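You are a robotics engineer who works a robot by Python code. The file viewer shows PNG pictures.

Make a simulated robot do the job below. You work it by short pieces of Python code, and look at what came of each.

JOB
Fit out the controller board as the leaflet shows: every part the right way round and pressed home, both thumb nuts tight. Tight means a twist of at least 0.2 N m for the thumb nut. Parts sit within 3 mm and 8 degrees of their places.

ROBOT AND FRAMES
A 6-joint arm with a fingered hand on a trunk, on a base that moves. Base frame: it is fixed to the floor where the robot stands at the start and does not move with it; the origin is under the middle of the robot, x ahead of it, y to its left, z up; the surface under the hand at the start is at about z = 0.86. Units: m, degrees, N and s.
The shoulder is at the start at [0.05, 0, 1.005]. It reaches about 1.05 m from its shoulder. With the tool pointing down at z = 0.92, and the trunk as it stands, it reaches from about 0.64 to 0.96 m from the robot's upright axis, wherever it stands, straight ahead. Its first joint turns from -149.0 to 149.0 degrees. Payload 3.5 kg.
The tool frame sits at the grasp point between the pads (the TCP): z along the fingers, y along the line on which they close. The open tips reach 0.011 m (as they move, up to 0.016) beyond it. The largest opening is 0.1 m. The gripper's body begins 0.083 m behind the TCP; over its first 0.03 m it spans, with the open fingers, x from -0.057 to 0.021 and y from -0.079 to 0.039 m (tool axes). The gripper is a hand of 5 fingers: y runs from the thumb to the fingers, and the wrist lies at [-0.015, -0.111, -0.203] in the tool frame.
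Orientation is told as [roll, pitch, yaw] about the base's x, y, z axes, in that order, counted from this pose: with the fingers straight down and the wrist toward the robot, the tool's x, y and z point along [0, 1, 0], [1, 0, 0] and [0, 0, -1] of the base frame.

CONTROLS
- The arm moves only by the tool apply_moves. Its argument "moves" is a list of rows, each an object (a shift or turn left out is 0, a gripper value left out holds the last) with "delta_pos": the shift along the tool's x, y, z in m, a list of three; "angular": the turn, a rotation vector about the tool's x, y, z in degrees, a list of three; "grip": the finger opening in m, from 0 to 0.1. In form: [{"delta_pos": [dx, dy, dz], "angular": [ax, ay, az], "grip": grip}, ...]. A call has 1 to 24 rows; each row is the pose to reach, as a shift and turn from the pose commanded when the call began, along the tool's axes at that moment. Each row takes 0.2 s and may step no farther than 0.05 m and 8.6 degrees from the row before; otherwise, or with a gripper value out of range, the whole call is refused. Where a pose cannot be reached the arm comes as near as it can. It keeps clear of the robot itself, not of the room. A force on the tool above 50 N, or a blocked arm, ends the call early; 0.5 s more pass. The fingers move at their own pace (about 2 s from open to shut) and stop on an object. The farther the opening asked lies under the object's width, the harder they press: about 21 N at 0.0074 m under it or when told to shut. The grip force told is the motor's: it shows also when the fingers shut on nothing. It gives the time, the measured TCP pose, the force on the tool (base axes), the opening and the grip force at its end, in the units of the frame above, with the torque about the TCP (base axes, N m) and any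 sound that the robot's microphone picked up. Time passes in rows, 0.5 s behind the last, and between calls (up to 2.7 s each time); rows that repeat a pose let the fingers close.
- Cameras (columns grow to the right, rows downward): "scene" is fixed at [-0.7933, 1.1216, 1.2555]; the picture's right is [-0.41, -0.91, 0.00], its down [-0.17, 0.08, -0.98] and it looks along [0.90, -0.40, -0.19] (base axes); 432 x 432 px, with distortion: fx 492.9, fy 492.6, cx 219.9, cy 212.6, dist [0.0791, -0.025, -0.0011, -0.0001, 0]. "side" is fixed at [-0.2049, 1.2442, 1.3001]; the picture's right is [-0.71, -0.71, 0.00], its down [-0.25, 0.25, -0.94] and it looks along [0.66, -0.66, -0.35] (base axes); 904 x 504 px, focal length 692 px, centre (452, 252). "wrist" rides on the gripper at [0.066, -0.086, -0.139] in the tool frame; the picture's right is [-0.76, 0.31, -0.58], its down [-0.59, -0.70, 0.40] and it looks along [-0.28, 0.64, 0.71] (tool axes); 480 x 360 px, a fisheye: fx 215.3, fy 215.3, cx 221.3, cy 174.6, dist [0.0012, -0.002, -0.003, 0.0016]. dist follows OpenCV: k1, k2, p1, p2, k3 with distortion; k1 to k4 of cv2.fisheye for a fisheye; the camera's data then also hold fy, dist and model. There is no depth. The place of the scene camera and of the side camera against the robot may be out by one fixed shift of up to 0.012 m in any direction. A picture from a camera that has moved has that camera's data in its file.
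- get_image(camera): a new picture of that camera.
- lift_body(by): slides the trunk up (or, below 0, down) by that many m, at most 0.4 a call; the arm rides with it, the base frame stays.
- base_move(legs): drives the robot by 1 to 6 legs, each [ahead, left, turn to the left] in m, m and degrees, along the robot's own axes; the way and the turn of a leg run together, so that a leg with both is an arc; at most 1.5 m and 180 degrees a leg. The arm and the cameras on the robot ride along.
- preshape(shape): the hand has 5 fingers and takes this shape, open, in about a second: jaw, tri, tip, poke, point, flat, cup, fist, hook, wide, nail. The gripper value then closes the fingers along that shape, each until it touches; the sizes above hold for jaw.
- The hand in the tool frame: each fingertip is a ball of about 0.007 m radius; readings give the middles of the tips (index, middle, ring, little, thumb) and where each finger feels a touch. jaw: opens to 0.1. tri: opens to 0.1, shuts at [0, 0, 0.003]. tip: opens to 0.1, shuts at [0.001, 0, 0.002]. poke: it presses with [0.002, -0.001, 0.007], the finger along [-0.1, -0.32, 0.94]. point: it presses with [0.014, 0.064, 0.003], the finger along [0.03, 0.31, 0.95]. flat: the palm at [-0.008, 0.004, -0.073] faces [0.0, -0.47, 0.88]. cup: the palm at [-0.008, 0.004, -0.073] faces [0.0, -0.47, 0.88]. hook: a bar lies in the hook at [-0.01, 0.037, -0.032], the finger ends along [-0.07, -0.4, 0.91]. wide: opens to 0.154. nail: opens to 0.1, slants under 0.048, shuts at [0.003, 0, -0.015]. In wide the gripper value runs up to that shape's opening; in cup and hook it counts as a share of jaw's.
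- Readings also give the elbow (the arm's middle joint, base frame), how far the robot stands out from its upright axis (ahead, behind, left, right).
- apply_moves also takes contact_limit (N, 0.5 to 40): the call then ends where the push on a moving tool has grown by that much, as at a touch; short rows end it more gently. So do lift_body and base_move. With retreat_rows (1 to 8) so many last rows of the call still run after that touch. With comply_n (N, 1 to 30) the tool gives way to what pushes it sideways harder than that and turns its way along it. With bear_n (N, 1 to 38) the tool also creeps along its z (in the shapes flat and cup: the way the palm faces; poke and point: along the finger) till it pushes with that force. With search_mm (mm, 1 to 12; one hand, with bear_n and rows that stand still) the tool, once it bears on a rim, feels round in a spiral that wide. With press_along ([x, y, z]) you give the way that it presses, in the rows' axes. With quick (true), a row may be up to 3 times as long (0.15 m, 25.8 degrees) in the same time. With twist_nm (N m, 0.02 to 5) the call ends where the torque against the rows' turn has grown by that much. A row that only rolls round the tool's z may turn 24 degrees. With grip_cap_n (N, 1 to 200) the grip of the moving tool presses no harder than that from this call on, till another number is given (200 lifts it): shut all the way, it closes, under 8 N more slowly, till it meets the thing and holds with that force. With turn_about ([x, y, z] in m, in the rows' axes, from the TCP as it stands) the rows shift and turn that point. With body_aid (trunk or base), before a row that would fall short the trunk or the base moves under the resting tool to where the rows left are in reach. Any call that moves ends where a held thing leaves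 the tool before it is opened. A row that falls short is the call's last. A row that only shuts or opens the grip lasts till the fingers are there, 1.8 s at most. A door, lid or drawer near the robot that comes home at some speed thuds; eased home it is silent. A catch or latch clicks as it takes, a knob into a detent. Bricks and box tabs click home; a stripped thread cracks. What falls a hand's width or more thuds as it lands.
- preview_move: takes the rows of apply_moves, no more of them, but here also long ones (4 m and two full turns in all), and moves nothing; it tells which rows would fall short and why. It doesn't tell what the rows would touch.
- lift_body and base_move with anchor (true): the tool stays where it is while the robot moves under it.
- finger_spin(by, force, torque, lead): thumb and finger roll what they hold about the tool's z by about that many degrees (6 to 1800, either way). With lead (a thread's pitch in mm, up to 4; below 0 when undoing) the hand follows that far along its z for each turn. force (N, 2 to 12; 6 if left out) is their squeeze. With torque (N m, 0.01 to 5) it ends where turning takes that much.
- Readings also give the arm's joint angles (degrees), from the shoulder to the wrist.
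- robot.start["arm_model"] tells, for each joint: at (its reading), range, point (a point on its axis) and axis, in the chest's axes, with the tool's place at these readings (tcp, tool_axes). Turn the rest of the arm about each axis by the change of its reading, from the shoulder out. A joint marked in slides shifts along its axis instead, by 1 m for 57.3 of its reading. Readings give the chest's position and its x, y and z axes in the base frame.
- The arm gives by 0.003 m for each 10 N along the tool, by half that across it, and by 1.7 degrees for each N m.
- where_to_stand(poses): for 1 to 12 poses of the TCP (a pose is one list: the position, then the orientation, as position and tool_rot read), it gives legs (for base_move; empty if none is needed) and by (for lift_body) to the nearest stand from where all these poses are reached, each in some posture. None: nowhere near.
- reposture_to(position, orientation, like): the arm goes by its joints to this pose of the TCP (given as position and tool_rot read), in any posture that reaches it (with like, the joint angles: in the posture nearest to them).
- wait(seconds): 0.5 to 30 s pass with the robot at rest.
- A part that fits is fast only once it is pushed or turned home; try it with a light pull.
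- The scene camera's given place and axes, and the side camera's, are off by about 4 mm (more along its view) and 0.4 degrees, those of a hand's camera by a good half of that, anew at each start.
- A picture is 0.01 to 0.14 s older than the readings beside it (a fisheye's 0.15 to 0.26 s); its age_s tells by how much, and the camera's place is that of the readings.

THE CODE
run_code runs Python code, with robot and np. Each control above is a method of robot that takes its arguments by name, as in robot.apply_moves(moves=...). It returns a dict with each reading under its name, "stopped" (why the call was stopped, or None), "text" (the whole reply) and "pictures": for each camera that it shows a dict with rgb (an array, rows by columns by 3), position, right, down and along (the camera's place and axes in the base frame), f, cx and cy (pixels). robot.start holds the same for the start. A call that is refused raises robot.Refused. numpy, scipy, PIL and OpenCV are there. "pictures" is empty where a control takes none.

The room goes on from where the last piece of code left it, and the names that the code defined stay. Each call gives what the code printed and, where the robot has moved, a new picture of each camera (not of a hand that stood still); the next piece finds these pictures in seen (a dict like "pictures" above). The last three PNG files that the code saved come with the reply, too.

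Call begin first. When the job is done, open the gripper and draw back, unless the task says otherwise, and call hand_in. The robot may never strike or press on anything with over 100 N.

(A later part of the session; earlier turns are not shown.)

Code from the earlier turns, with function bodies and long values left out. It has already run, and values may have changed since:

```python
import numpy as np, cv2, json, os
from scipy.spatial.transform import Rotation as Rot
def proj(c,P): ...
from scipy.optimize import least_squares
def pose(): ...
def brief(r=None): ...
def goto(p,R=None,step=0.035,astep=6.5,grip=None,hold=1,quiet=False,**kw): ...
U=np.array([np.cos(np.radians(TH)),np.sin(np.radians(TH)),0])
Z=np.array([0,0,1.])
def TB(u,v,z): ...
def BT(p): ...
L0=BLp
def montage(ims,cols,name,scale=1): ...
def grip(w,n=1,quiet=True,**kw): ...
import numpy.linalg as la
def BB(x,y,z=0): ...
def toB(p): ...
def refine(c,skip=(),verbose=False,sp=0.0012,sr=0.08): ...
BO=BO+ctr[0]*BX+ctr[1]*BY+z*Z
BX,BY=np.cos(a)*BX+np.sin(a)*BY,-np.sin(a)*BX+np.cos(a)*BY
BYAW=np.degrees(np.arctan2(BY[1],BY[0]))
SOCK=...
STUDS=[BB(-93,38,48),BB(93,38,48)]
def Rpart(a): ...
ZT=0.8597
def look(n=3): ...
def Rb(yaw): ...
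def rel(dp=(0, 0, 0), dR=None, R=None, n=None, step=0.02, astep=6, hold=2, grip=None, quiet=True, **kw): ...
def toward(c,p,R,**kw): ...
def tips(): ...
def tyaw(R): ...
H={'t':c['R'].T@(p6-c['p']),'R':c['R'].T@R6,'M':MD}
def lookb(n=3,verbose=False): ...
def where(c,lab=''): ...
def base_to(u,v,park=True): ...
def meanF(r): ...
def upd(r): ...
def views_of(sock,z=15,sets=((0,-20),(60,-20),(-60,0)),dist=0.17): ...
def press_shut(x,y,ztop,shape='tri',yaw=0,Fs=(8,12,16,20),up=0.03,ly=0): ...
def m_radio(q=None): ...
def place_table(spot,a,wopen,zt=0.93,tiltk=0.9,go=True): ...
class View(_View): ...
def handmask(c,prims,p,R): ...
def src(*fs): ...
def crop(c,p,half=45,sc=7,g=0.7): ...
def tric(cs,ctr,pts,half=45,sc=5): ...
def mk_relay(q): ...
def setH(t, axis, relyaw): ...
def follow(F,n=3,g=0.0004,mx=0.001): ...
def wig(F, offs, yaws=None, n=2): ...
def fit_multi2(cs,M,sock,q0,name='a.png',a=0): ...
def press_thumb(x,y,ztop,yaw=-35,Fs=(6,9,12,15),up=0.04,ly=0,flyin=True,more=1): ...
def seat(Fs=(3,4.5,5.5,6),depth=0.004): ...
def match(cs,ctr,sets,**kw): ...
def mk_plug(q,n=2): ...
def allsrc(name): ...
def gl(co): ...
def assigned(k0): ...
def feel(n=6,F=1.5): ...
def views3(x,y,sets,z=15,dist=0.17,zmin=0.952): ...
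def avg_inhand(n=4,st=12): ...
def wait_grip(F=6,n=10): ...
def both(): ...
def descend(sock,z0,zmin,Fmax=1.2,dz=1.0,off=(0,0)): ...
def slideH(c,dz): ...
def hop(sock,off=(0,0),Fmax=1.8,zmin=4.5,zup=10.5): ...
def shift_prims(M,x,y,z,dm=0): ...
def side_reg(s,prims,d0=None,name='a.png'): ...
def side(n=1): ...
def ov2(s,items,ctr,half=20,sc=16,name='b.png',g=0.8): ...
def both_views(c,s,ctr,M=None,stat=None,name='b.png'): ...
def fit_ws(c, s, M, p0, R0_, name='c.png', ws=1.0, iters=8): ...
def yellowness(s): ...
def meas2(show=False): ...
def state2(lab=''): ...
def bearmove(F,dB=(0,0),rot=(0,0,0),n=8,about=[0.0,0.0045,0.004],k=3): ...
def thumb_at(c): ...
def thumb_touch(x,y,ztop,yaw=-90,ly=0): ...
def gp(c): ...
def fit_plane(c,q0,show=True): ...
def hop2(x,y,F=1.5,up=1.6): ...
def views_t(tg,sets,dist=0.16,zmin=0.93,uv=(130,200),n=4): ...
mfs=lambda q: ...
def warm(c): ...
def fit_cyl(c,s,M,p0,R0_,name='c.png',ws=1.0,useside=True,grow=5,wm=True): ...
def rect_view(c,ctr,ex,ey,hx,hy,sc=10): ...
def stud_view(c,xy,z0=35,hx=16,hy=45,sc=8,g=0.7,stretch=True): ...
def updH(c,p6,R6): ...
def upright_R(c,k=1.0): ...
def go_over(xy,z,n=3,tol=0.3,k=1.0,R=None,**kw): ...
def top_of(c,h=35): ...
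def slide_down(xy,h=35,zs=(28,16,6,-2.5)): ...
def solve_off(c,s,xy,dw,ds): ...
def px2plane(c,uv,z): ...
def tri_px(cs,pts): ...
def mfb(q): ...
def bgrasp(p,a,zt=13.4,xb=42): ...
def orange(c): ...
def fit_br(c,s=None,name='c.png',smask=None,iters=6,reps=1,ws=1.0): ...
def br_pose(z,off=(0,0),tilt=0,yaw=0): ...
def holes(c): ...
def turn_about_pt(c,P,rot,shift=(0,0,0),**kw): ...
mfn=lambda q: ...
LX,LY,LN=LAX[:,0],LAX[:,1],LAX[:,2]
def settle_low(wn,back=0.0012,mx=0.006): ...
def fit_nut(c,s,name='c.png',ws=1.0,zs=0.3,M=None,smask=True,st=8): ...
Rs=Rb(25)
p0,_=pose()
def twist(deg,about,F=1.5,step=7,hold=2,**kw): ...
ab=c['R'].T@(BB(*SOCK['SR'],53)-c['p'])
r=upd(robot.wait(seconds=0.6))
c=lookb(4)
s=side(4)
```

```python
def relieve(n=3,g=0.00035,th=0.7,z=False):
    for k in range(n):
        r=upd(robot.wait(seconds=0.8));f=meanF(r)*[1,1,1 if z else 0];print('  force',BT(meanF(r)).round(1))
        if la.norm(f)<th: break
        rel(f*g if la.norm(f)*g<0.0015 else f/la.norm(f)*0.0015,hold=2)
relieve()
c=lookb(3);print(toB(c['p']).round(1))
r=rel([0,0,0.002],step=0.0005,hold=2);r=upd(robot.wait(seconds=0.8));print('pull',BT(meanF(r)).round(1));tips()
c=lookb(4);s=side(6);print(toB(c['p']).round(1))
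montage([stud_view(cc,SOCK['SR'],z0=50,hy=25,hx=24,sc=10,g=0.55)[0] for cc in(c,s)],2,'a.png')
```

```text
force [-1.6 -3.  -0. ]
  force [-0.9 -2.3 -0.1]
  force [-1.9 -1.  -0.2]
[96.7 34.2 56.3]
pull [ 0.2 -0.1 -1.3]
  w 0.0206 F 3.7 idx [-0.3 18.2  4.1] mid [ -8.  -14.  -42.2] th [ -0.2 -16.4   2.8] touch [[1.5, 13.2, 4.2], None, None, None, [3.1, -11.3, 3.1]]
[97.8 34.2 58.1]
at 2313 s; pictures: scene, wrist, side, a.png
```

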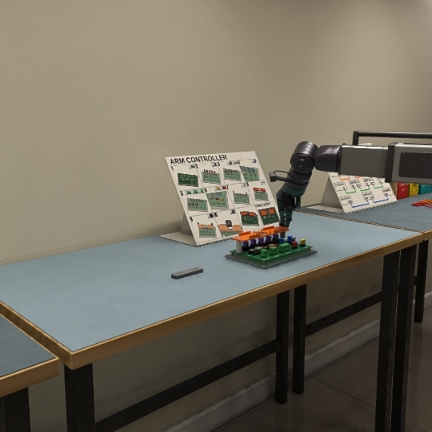

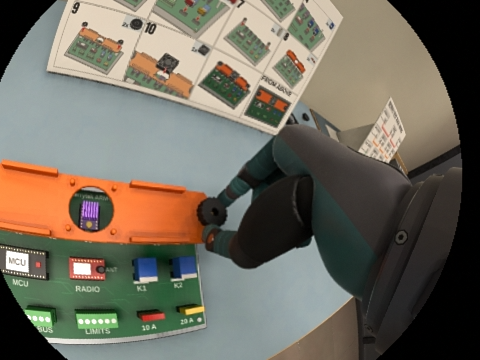

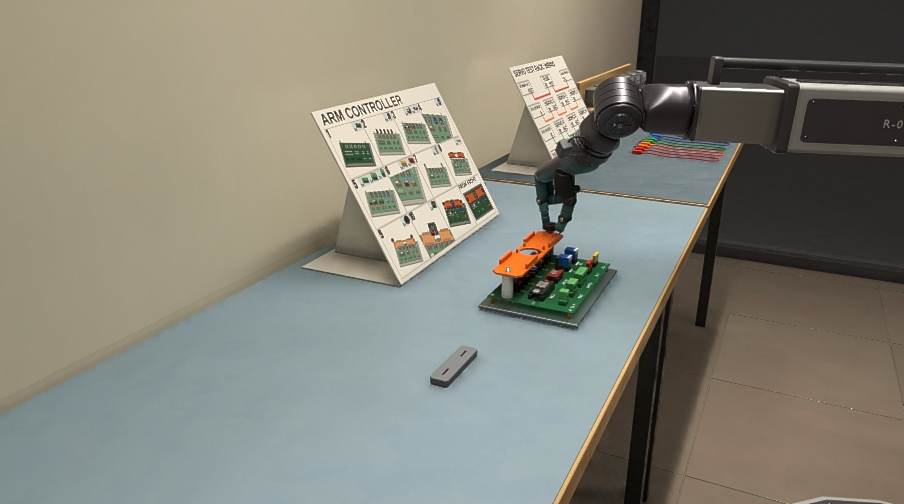

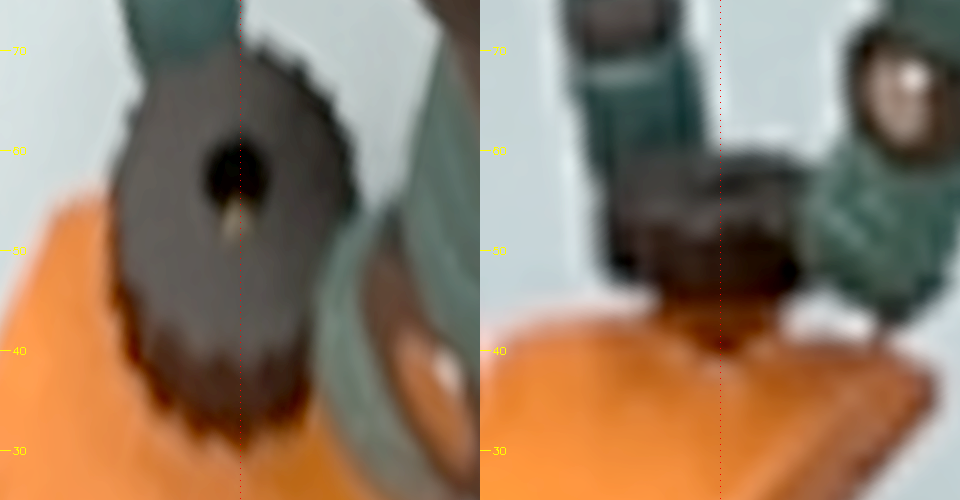

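```python
def centre_on(xy,z,yaw,off=(0.4,0.0),n=3):
    R=Rb(yaw);pt=BB(*xy,z)-R@np.array([off[0],off[1],0])/1000
    c=lookb(3);toward(c,pt,R,hold=3,step=0.005,astep=4,contact_limit=4)
    for k in range(n):
        c=lookb(3);e=(pt-c['p'])*1000
        if la.norm(e[:2])<0.45 and abs(e[2])<0.6: break
        toward(c,pt,R,hold=3)
    c=lookb(3);print('stud in tool',(c['R'].T@(BB(*xy,z-3)-c['p'])*1000).round(1),'tcp z',toB(c['p'])[2].round(1));return c
grip(0.04,3,grip_cap_n=200);upd(robot.wait(seconds=1));tips()
c=centre_on(SOCK['SR'],57,10)
s0=side(6);c0=lookb(4)
r=upd(robot.finger_spin(by=360,force=6,torque=0.1,lead=1.0));print(r['text'])
c=lookb(4);s=side(6);print(toB(c['p']).round(1))
montage([stud_view(cc,SOCK['SR'],z0=50,hy=22,hx=22,sc=8,g=0.55)[0] for cc in(c0,s0,c,s)],4,'a.png')
```

```text
w 0.0331 F 0.0 idx [-0.2 27.8  4. ] mid [ -9.3 -12.3 -31.7] th [  0.3 -28.1   3.2] touch None
stud in tool [ 0.1 -0.3  4.2] tcp z 58.2
time_s: 2351.4
position: [0.4551, 0.3483, 0.9364]
tool_rot: [0.2, -0.3, 28.6]
wrist_force: [-0.6, -0.1, -1.0]
mean force: [0.33, -0.41, 0.51]
ft_torque: [0.03, 0.01, -0.01]
width: 0.032
grasp_force: 0.0
shape: tip
fingertips: [[0.006, 0.0211, 0.0039], [-0.0077, -0.0127, -0.0336], [-0.0231, -0.0163, -0.0409], [-0.0328, -0.0154, -0.0508], [-0.0058, -0.0225, 0.003]]
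joint angles: [-16.8, 91.4, 0.0, 3.9, -3.6, -54.5, 6.4]
elbow: [0.2843, 0.2247, 1.1381]
trunk travel left (down, up): [-0.621, 0.089]
robot x, y, heading: [-0.1385, -0.0399, 16.8]
stands out: [0.725, 0.344, 0.318, 0.31]
chest position: [-0.1395, -0.0389, 1.1253]
chest axes: [[0.9564, 0.292, 0.0007], [-0.292, 0.9564, -0.001], [-0.0009, 0.0008, 1.0]]
fingers rolled: 358.0
strokes: 9
[93.9 38.2 56.4]
at 2351 s; pictures: scene, wrist, side, a.png
```

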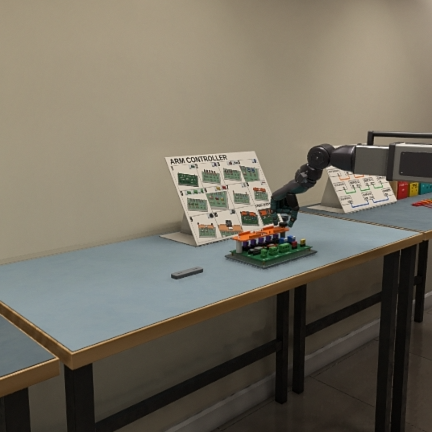

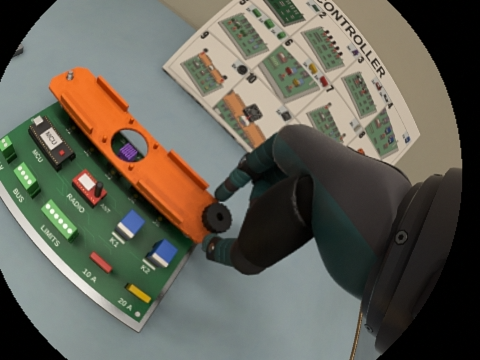

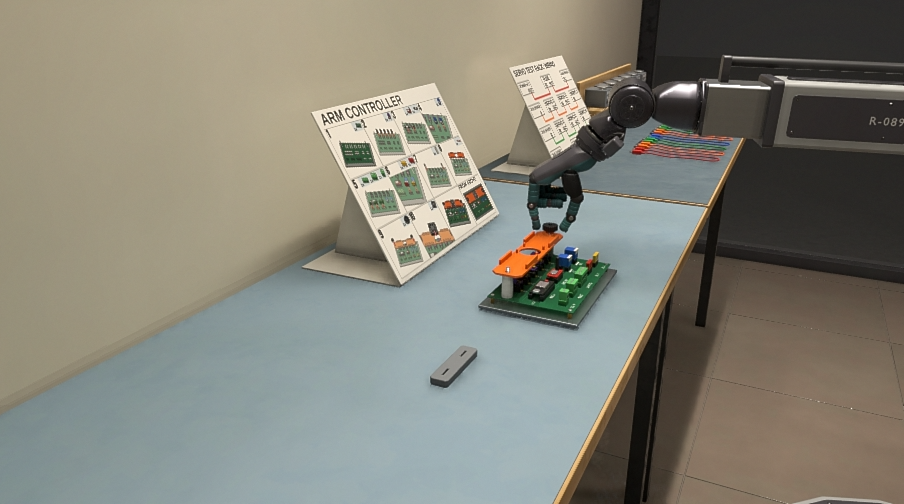

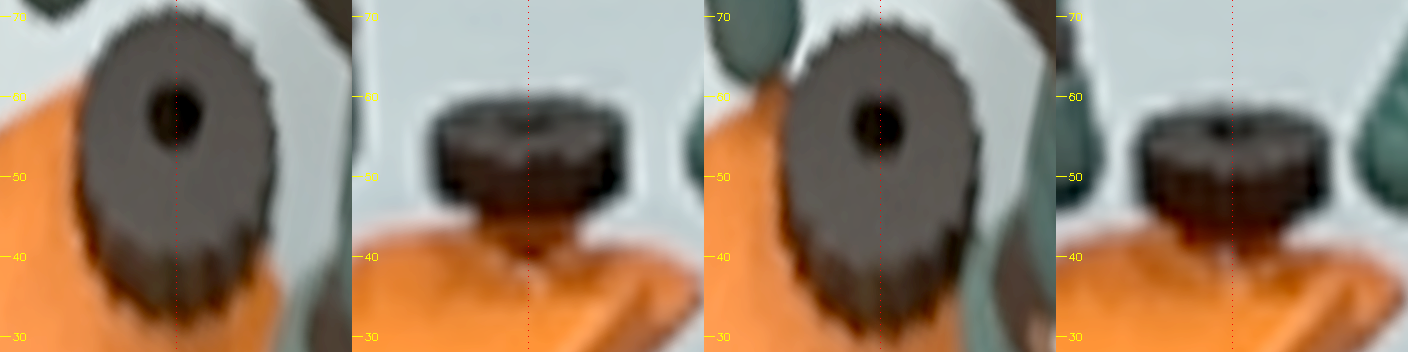

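```python
def nut_top(c,xy):
    ctr=BB(*xy,55);d=ctr-np.array(c['position']);d[2]=0;d/=la.norm(d);ex=np.cross(d,Z)
    im=rect_view(c,ctr,ex,Z,6,10,10).astype(float).mean(2);im=cv2.GaussianBlur(im,(0,0),4)
    lo=im.min();hi=np.median(im);m=(im<(lo+hi)/2).astype(np.uint8)
    n,lab,st,cen=cv2.connectedComponentsWithStats(m);k=lab[np.unravel_index(im.argmin(),im.shape)]
    return round(55+10-cen[k][1]/10,2),round(cen[k][0]/10-6,2)
print(nut_top(c0,SOCK['SR']),nut_top(c,SOCK['SR']))
def spin(by,xy,**kw):
    r=upd(robot.finger_spin(by=by,**kw));print(' | '.join(l for l in r['text'].split('\n') if l.split(':')[0] not in('position','tool_rot','shape','joint angles','elbow','trunk travel left (down, up)','robot x, y, heading','stands out','chest position','chest axes','fingertips')),r['stopped'])
    c=lookb(4);print('tcp',toB(c['p']).round(1),'yaw',round(tyaw(c['R']),1),'nut top',nut_top(c,xy));return r,c
r,c=spin(720,SOCK['SR'],force=6,torque=0.1,lead=1.0)
s=side(6)
montage([stud_view(cc,SOCK['SR'],z0=50,hy=22,hx=22,sc=8,g=0.55)[0] for cc in(c,s)],4,'a.png')
```

```text
(np.float64(57.61), np.float64(-0.14)) (np.float64(56.26), np.float64(-0.23))
time_s: 2391.7 | wrist_force: [1.3, 0.0, -0.2] | mean force: [-0.2, -0.81, -0.16] | ft_torque: [0.01, -0.03, -0.03] | width: 0.0236 | grasp_force: 0.0 | fingers rolled: 719.0 | strokes: 19 None
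tcp [94.1 37.8 55. ] yaw 9.8 nut top (np.float64(54.33), np.float64(-0.04))
at 2392 s; pictures: scene, wrist, side, a.png
```

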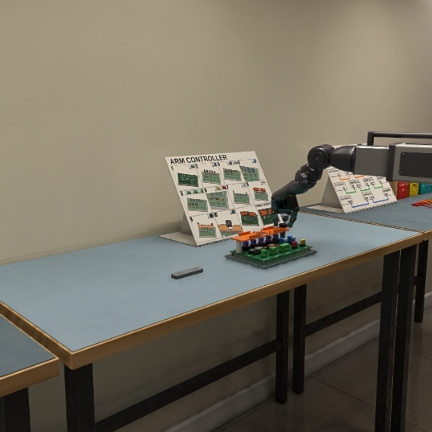

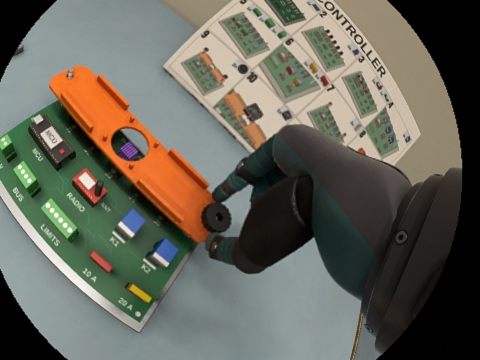

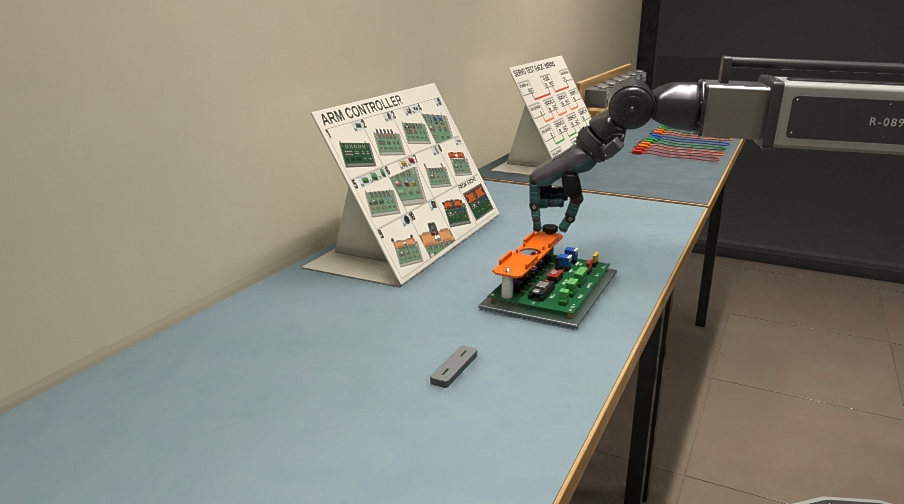

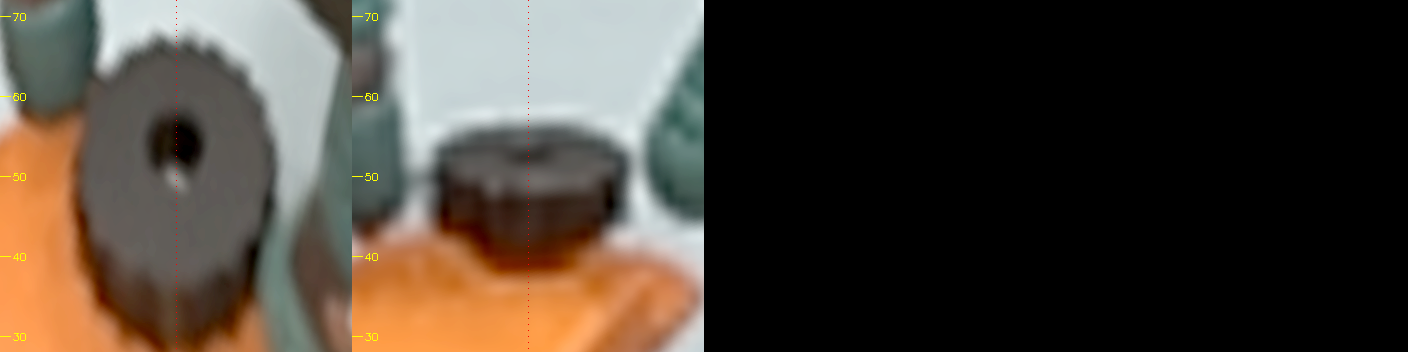

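```python
rel([0,0,-0.0012],hold=3)
r,c=spin(400,SOCK['SR'],force=6,torque=0.1,lead=1.0)
s=side(6)
montage([stud_view(cc,SOCK['SR'],z0=50,hy=22,hx=22,sc=8,g=0.55)[0] for cc in(c,s)],2,'a.png')
```

```text
time_s: 2418.8 | wrist_force: [0.1, -0.2, 0.4] | mean force: [-0.01, -0.42, 0.33] | ft_torque: [0.01, -0.03, 0.0] | width: 0.0348 | grasp_force: 0.2 | fingers rolled: 100.0 | strokes: 4 | stopped: the twist at the wrist rose to the torque asked for the twist at the wrist rose to the torque asked for
tcp [93.3 38.9 51.8] yaw -31.6 nut top (np.float64(54.18), np.float64(-0.2))
at 2419 s; pictures: scene, wrist, side, a.png
```

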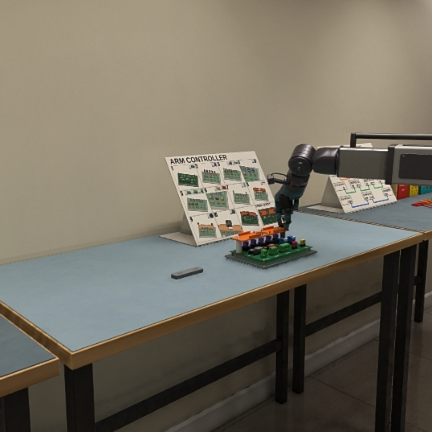

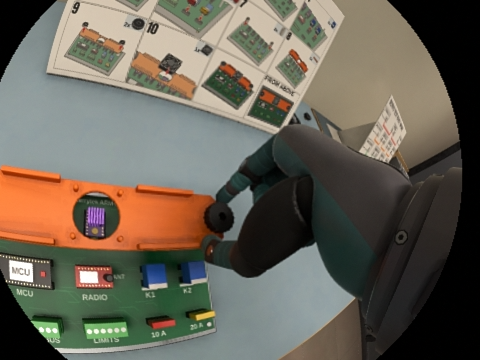

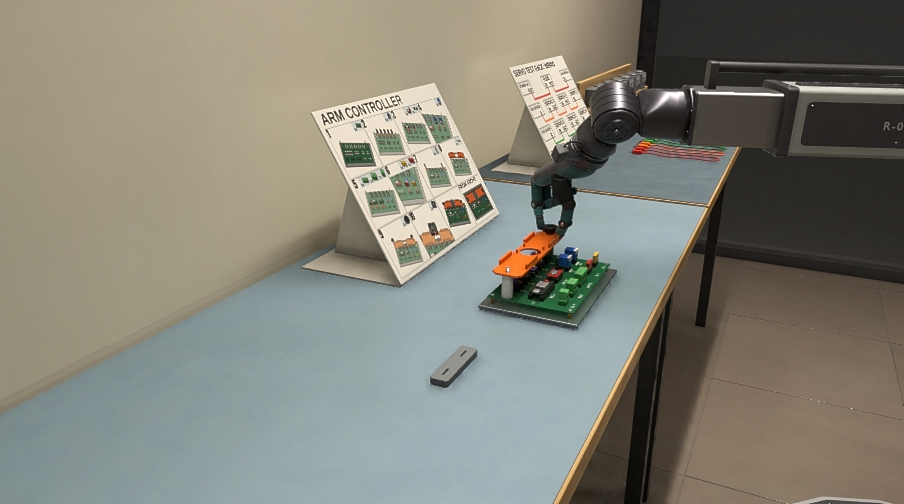

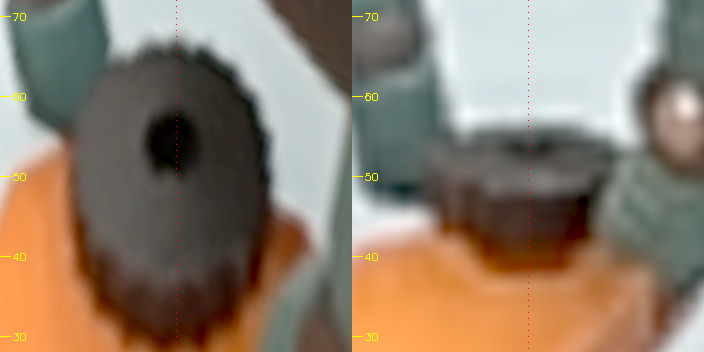

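```python
def torque_z(n=6):
    T=[];Fs=[]
    for k in range(n):
        r=upd(robot.wait(seconds=0.5));T.append(r['ft_torque']);Fs.append(meanF(r))
    return np.mean(T,0),np.mean(Fs,0)
grip(0.04,3,grip_cap_n=200);upd(robot.wait(seconds=1));tips()
rel([0,0,0.002],hold=1)
c=centre_on(SOCK['SR'],53.0,28)
T0,F0=torque_z();print('zero',T0.round(3),F0.round(2))
c0=lookb(4)
grip(0.026,2);grip(0.012,3);upd(robot.wait(seconds=1));tips()
T,F=torque_z(3);print('closed',T.round(3),BT(F).round(1))
def tighten_log(xy,steps,stop=0.27,ab=None):
    c=lookb(2);ab=c['R'].T@(BB(*xy,50)-c['p']) if ab is None else ab;out=[]
    for d in steps:
        R=pose()[1];ax=R.T@-Z;n=max(1,int(np.ceil(d/2)))
        rows=[{'angular':(ax*d*k/n).tolist()} for k in range(1,n+1)];rows+=[rows[-1]]*2
        r=upd(robot.apply_moves(moves=rows,turn_about=list(map(float,ab))))
        T,F=torque_z(3);off=pose()[1]@ab;Tz=T[2]-np.cross(off,F)[2]-T0[2]
        print('yaw',round(tyaw(pose()[1]),1),'Tz',round(Tz,3),'F',BT(F).round(1),end='');tips();out.append(Tz)
        if Tz>stop or r['stopped']: break
    return out
o=tighten_log(SOCK['SR'],[4,4,4,4,4])
c=lookb(4);montage([crop(cc,BB(*SOCK['SR'],50),40,7,0.55) for cc in(c0,c)],2,'a.png')
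```

```text
w 0.0425 F 0.0 idx [ 0.1 26.6  3.5] mid [ -8.5 -11.2 -33.1] th [  0.4 -29.6   3.7] touch None
stud in tool [ 0.3 -0.2  3.3] tcp z 53.3
zero [-0.007  0.005  0.013] [ 0.08  0.15 -0.06]
  w 0.0217 F 21.0 idx [ 0.8 15.7  3. ] mid [ -7.8 -16.4 -49.2] th [  0.9 -17.7   2.7] touch [[2.5, 11.5, 3.3], None, None, None, [0.1, -12.7, 2.3]]
closed [-0.007  0.003 -0.087] [-1.2 -2.6  0.1]
yaw 23.9 Tz -0.071 F [-0.7 -1.4 -0.2]  w 0.0213 F 20.7 idx [ 2.4 15.8  3.7] mid [ -7.8 -16.4 -49.2] th [  0.1 -16.3   2.6] touch [[2.4, 12.2, 2.5], None, None, None, [-0.6, -12.6, 2.2]]
yaw 20.3 Tz 0.021 F [-1.8 -3.1 -0. ]  w 0.0211 F 21.0 idx [ 2.4 15.8  3.7] mid [ -7.8 -16.4 -49.2] th [  1.3 -16.6   3. ] touch [[2.7, 12.2, 3.8], None, None, None, [-0.1, -12.1, 3.3]]
yaw 16.5 Tz 0.066 F [-1.3 -2.2  0.2]  w 0.0192 F 21.0 idx [ 4.3 16.3  3.7] mid [ -7.8 -16.4 -49.2] th [  0.6 -16.1   3. ] touch [[3.7, 12.1, 4.3], None, None, None, [1.1, -12.1, 3.3]]
yaw 12.2 Tz 0.136 F [-0.8 -1.6 -0.1]  w 0.0203 F 21.2 idx [ 0.5 14.8  2.8] mid [ -7.8 -16.4 -49.2] th [  0.6 -16.1   3. ] touch [[1.2, 11.8, 3.6], None, None, None, [1.6, -11.1, 2.8]]
yaw 8.1 Tz 0.169 F [-1.3 -0.6 -0.1]  w 0.0203 F 21.3 idx [ 0.5 14.8  2.8] mid [ -7.8 -16.4 -49.2] th [  0.1 -17.6   3.1] touch [[1.3, 11.6, 3.4], None, None, None, [0.1, -12.0, 3.0]]
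at 2450 s; pictures: scene, wrist, side, a.png
```

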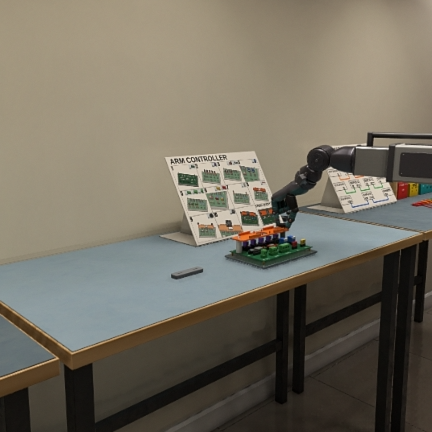

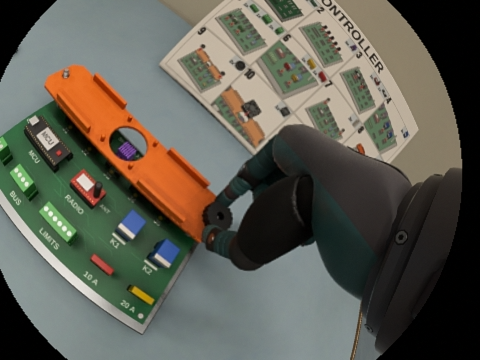

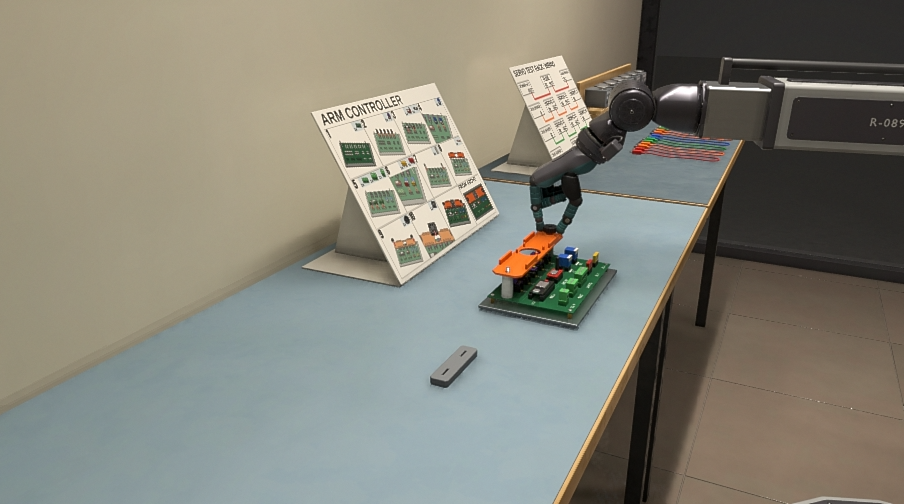

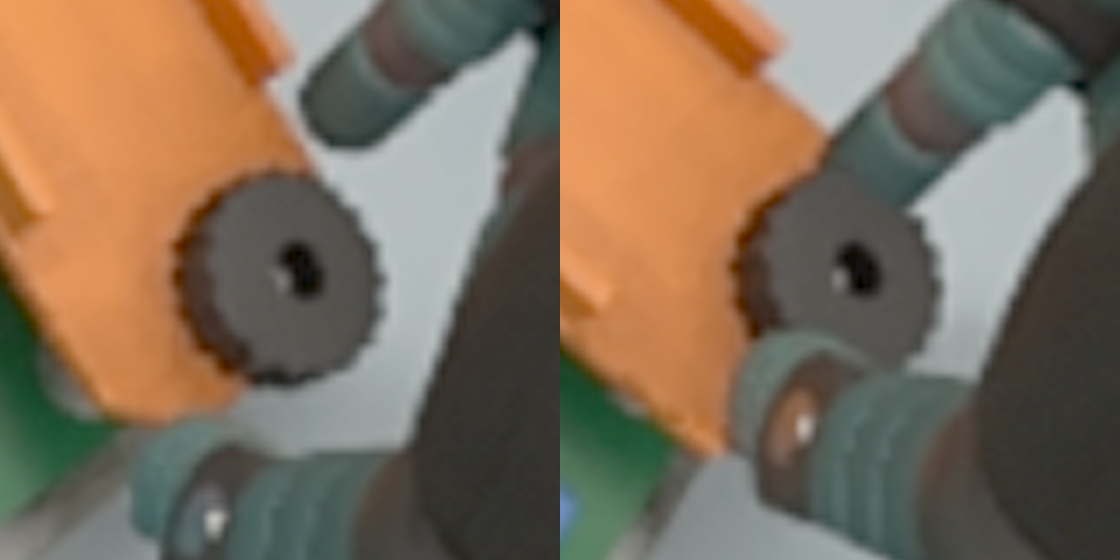

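```python
c1=lookb(4)
o=tighten_log(SOCK['SR'],[4]*8,stop=0.27)
c=lookb(4);montage([crop(cc,BB(*SOCK['SR'],50),40,7,0.55) for cc in(c1,c)],2,'a.png')
```

```text
yaw 4.3 Tz 0.173 F [-2.8 -1.   0. ]  w 0.0202 F 21.5 idx [ 1.7 15.5  3.1] mid [ -7.8 -16.4 -49.2] th [  1.  -17.    2.5] touch [[1.3, 11.6, 2.7], None, None, None, [1.5, -12.4, 2.9]]
yaw 0.3 Tz 0.197 F [-1.1 -1.8  0.2]  w 0.0202 F 21.5 idx [ 1.7 15.5  3.1] mid [ -7.8 -16.4 -49.2] th [  1.  -17.    2.5] touch [[0.1, 12.3, 3.0], None, None, None, [1.1, -12.8, 3.2]]
yaw -3.7 Tz 0.217 F [-0.8 -1.2 -0.1]  w 0.0202 F 20.5 idx [ 1.7 15.5  3.1] mid [ -7.8 -16.4 -49.2] th [  1.  -17.    2.5] touch [[0.5, 12.4, 3.0], None, None, None, [0.8, -13.3, 2.7]]
yaw -7.6 Tz 0.223 F [-0.6 -1.5  0.2]  w 0.0202 F 20.9 idx [ 1.7 15.5  3.1] mid [ -7.8 -16.4 -49.2] th [  0.4 -16.9   3.2] touch [[0.7, 12.1, 3.6], None, None, None, [1.4, -12.0, 3.0]]
yaw -11.5 Tz 0.217 F [-0.8 -2.5  0. ]  w 0.0202 F 20.9 idx [ 1.7 15.5  3.1] mid [ -7.8 -16.4 -49.2] th [  1.8 -16.5   3. ] touch [[0.6, 11.8, 2.6], None, None, None, [1.8, -13.2, 3.0]]
yaw -15.2 Tz 0.277 F [-1.5 -2.  -0.5]  w 0.0202 F 20.8 idx [ 1.7 15.5  3.1] mid [ -7.8 -16.4 -49.2] th [  1.8 -16.5   3. ] touch [[0.8, 12.2, 2.8], None, None, None, [2.2, -12.1, 2.2]]
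at 2464 s; pictures: scene, wrist, side, a.png
```

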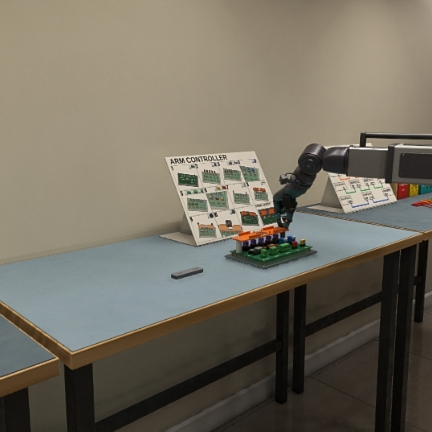

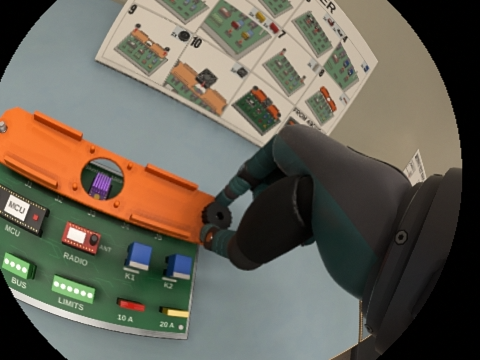

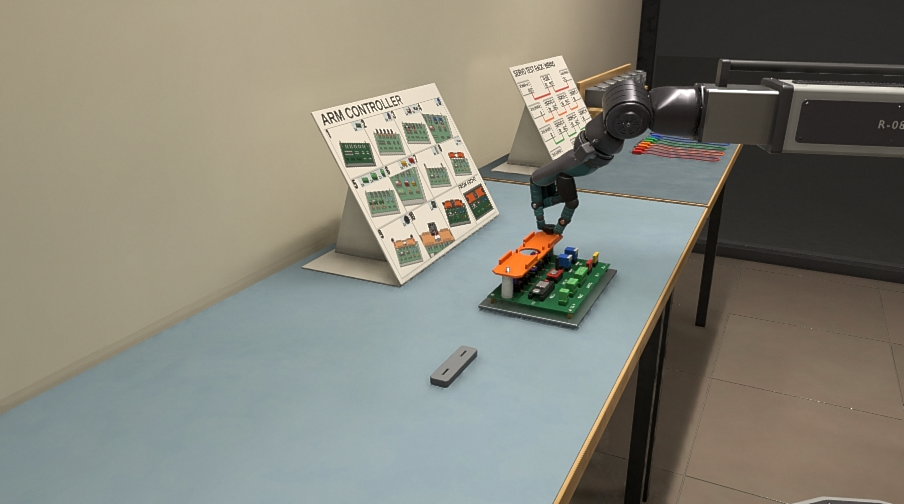

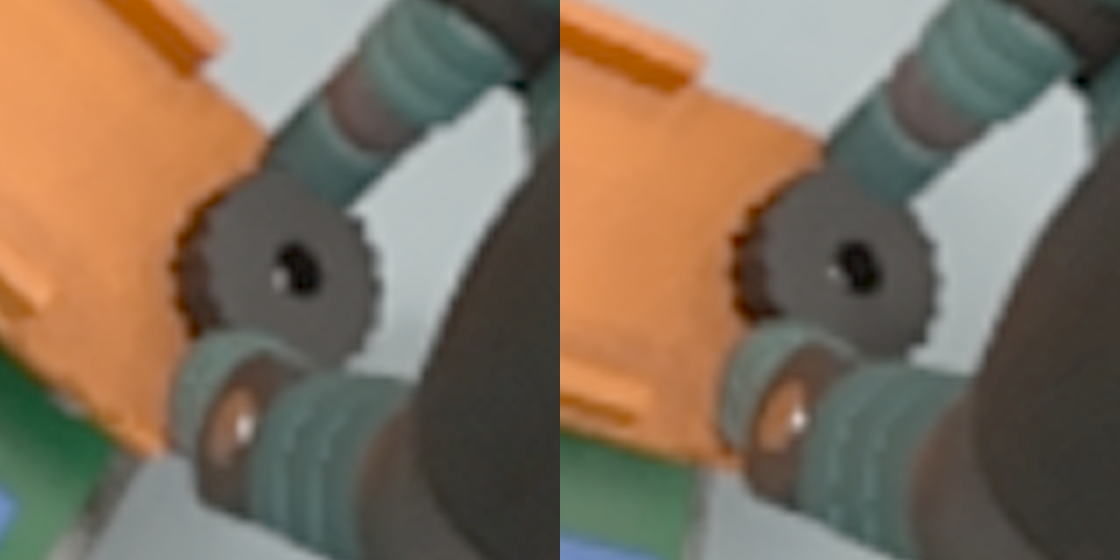

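```python
T,F=torque_z(12);print('avg',(T-T0).round(3),BT(F).round(1))
o=tighten_log(SOCK['SR'],[4,4],stop=0.30)
T,F=torque_z(12);print('avg',(T-T0).round(3),BT(F).round(1))
c1=lookb(4)
grip(0.04,3);upd(robot.wait(seconds=1));tips()
T,F=torque_z(8);print('open',(T-T0).round(3),BT(F).round(1))
c=lookb(4);montage([crop(cc,BB(*SOCK['SR'],50),40,7,0.55) for cc in(c1,c)],2,'a.png')
r=rel([0,0,0.02],step=0.004,hold=1,contact_limit=3);rel([0,0,0.03],hold=3)
c=lookb(4);s=side(6);updH(c,BB(0.1,38,36),Rpart(0));fit_br(c,s);holes(c);print(nut_top(c,SOCK['SR']))
montage([stud_view(cc,SOCK[k],z0=40,hy=25,hx=22,sc=9,g=0.55)[0] for cc,k in((c,'SR'),(s,'SR'),(s,'SL'))],3,'b.png')
```

```text
avg [0.013 0.005 0.241] [-1.5 -1.6 -0.6]
yaw -19.6 Tz 0.21 F [-2.  -2.  -0.3]  w 0.0196 F 21.1 idx [ 1.8 15.4  3.4] mid [ -7.8 -16.4 -49.2] th [  3.9 -17.1   3.9] touch [[0.0, 12.1, 2.1], None, None, None, [3.3, -12.0, 3.2]]
yaw -23.5 Tz 0.193 F [-0.5 -0.2 -0.2]  w 0.0199 F 20.7 idx [ 0.  16.3  1.9] mid [ -7.8 -16.4 -49.2] th [  1.7 -15.1   2.8] touch [[-0.2, 12.2, 3.0], None, None, None, [3.3, -11.9, 3.3]]
avg [ 0.001 -0.006  0.075] [-0.7  1.6 -0. ]
  w 0.0415 F 0.1 idx [ 0.1 27.4  3.4] mid [ -8.4 -12.3 -33.5] th [  0.6 -27.9   3.1] touch None
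open [-0.001  0.007 -0.015] [ 0.  -0.1  0. ]
bridge in tool [ 86.7 -37.9  67.7] axis [ 0.1 -0.1] relyaw -24.5 | tilt [ 0.1 -0.4] rms 9.2
 left [-0.91 -0.   35.67] right [-0.92  1.37 35.36]
(np.float64(55.11), np.float64(-0.83))
at 2491 s; pictures: scene, wrist, side, a.png, c.png, b.png
```

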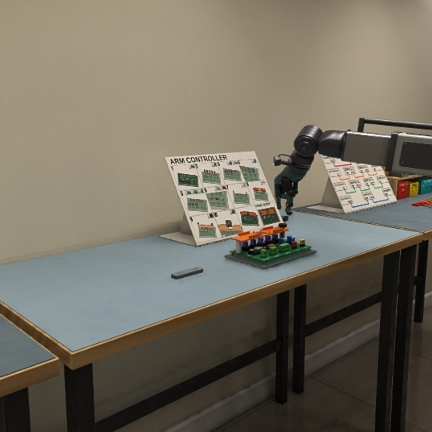

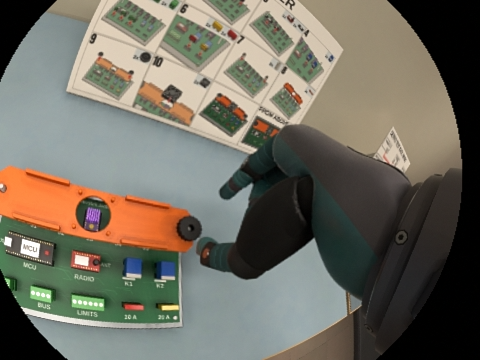

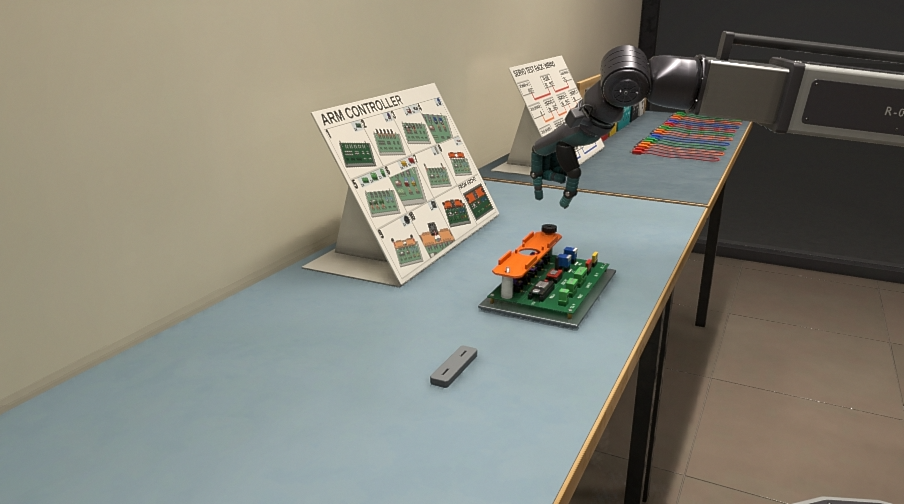

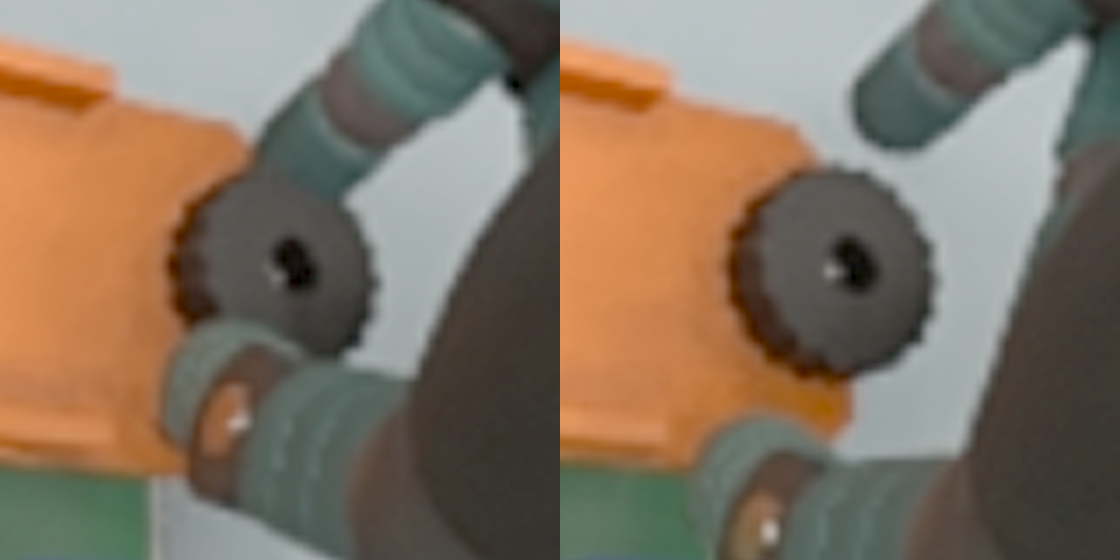

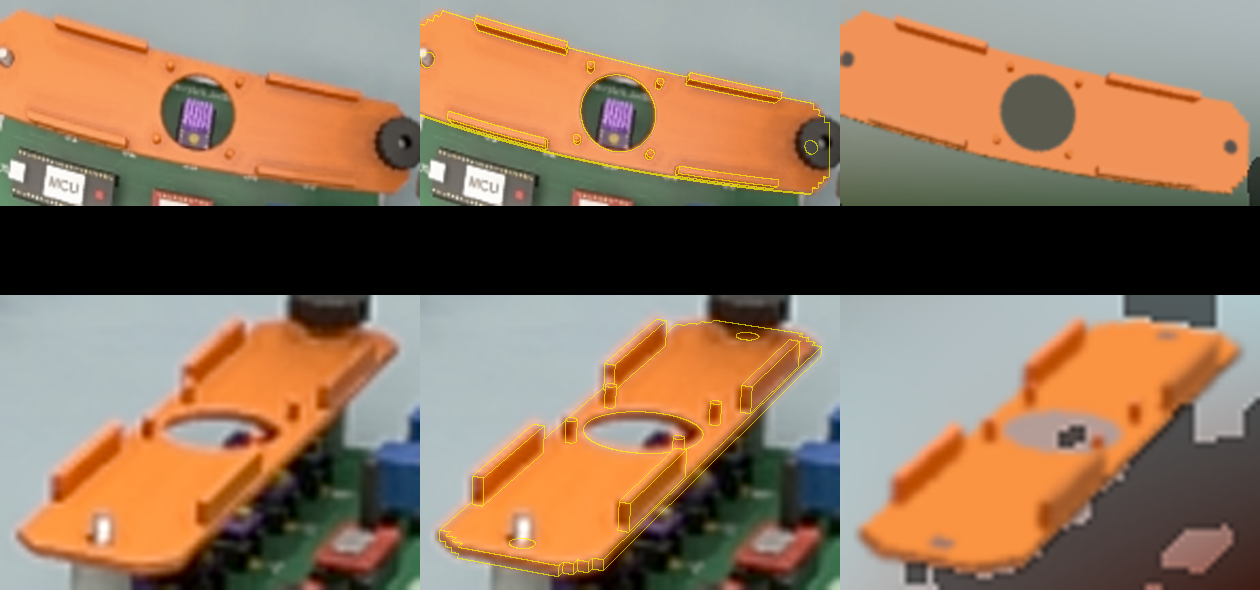

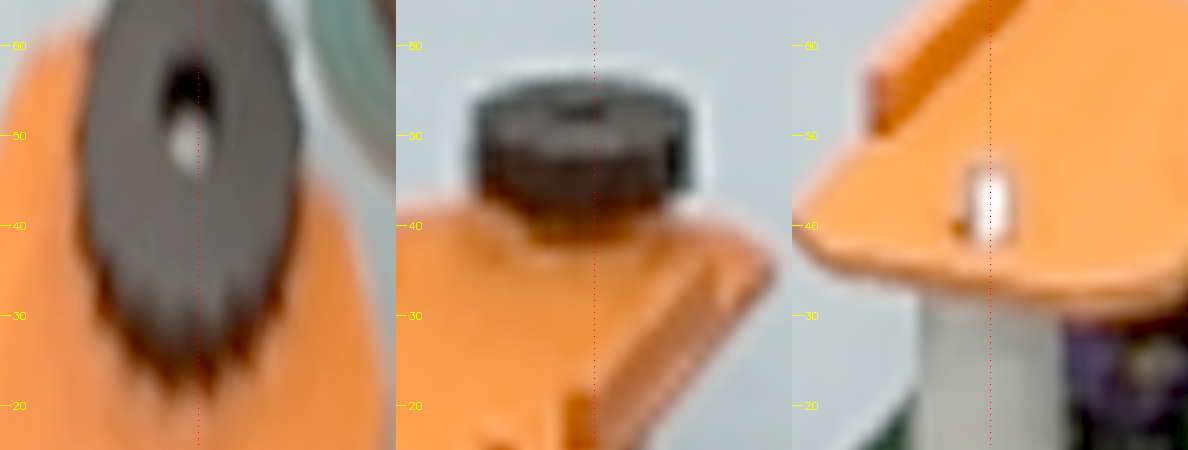

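```python
def side_shift(sa,sb,P,h=9):
    u=proj(sa,P)[0];x,y=int(round(u[0])),int(round(u[1]))
    A=sa['rgb'][y-h:y+h+1,x-h:x+h+1].astype(np.float32).mean(2);B=sb['rgb'][y-h:y+h+1,x-h:x+h+1].astype(np.float32).mean(2)
    w=np.eye(2,3,dtype=np.float32)
    try: cv2.findTransformECC(A,B,w,cv2.MOTION_TRANSLATION,(3,60,1e-5),None,3)
    except Exception as e: return None
    return w[:,2].round(2)
for nm,P in (('front-left',BB(-103,-63,-8)),('front-right',BB(103,-63,-8)),('back-left',BB(-103,63,-8)),('MCU',BB(-62,-4,12)),('K2',BB(82,-4,20)),('20A',BB(86,-44,15)),('LIM',BB(2,-44,18)),('strip',TB(0.535,0.6,ZT+0.005)),('leaf',L0+0.03*LX+0.03*LY)):
    print(nm,side_shift(s0,s,P))
c=look(4);c1=refine(c,verbose=True,sp=0.003,sr=1.0)
montage([crop(x,BB(0,0,10),80,4,0.9)[110:530] for x in(s0,s)],2,'a.png')
```

```text
front-left [-0.09  0.08]
front-right [-1.01  0.1 ]
back-left [-0.15  0.21]
MCU [-0.27  0.17]
K2 [-0.87  0.06]
20A [-0.79 -0.04]
LIM [-0.57  0.04]
strip [ 0. -0.]
leaf [-0.05 -0.09]
refine n 8 shift [-1.09  0.11  0.5 ] [-0.27 -0.11 -0.38] med err 0.07 out []
at 2491 s; pictures: a.png
```

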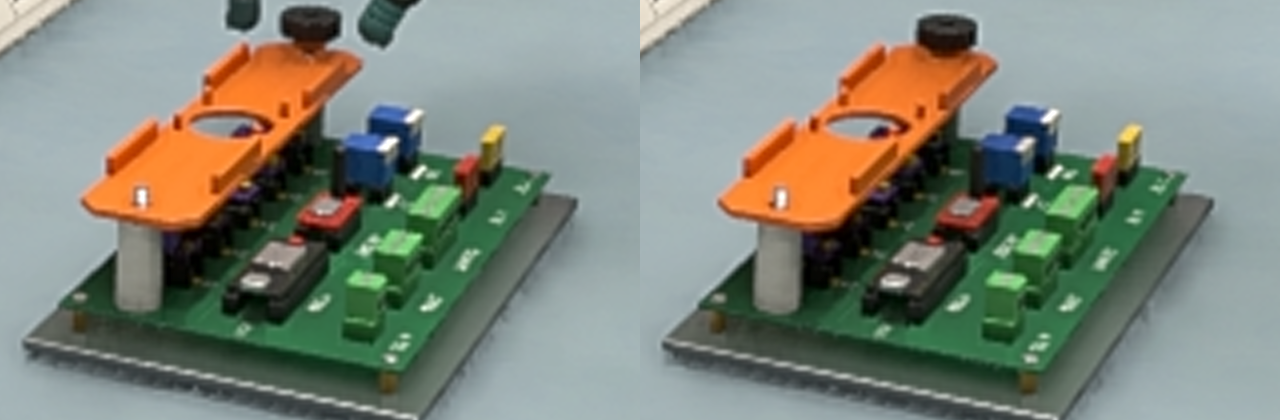

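```python
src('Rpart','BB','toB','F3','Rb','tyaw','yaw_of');print(BO,BX,BY,STUDS)
PTS=[(-103,-63,-8),(103,-63,-8),(-103,63,-8),(-62,-4,12),(82,-4,20),(86,-44,15),(2,-44,18),(-82,-44,15),(46,-4,20),(-2,-4,12)]
def board_move(sa,sb):
    ob=[(p,side_shift(sa,sb,BB(*p))) for p in PTS];ob=[o for o in ob if o[1] is not None]
    def f(x):
        th=np.radians(x[2]);return np.concatenate([proj(sa,BB(p[0]+x[0]-th*p[1],p[1]+x[1]+th*p[0],p[2]))[0]-proj(sa,BB(*p))[0]-d for p,d in ob])
    r=least_squares(f,np.zeros(3),loss='soft_l1',f_scale=0.1);print(r.x.round(2),np.abs(r.fun).mean().round(3));return r.x
x=board_move(s0,s)
```

```text
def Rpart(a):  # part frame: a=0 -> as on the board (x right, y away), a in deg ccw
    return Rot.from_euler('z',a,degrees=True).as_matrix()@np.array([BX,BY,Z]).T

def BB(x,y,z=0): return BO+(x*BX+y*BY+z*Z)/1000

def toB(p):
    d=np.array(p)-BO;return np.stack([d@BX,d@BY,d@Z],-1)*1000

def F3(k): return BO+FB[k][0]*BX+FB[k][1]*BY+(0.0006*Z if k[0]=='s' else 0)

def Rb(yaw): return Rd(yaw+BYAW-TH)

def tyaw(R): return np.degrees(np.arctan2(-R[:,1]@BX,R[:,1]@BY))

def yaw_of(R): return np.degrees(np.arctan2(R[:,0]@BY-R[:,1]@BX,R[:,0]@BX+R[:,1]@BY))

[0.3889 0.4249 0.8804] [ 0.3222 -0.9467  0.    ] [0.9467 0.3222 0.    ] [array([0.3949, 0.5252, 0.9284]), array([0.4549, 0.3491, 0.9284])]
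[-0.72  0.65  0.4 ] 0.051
at 2491 s; pictures: none, as the robot has not moved
```

```python
def apply_board(x):
    global BO,BX,BY,BYAW,STUDS
    BO=BO+(x[0]*BX+x[1]*BY)/1000;Rz=Rot.from_euler('z',x[2],degrees=True).as_matrix();BX=Rz@BX;BY=Rz@BY;BYAW=BYAW+x[2]
    STUDS=[BB(*SOCK['SL'],53),BB(*SOCK['SR'],53)]
apply_board(x);SREF=s
c=look(4);c1=refine(c,verbose=True,sp=0.003,sr=1.0)
base_to(-0.05,-0.05)
tg=TB(0.825,-0.17,ZT+0.008)
cs=views_t(tg,((25,-15),(-20,0),(-70,0)),dist=0.19,zmin=0.95)
montage([crop(c,tg,100,2,0.7) for c in cs],3,'a.png')
```

```text
refine n 8 shift [-0.89  0.68  0.56] [-0.22 -0.16  0.01] med err 0.07 out []
base (array([-0.0508, -0.0515]), 17.1) tcp [ 0.6182 -0.0512  1.02  ]
at 2508 s; pictures: scene, wrist, side, a.png
```

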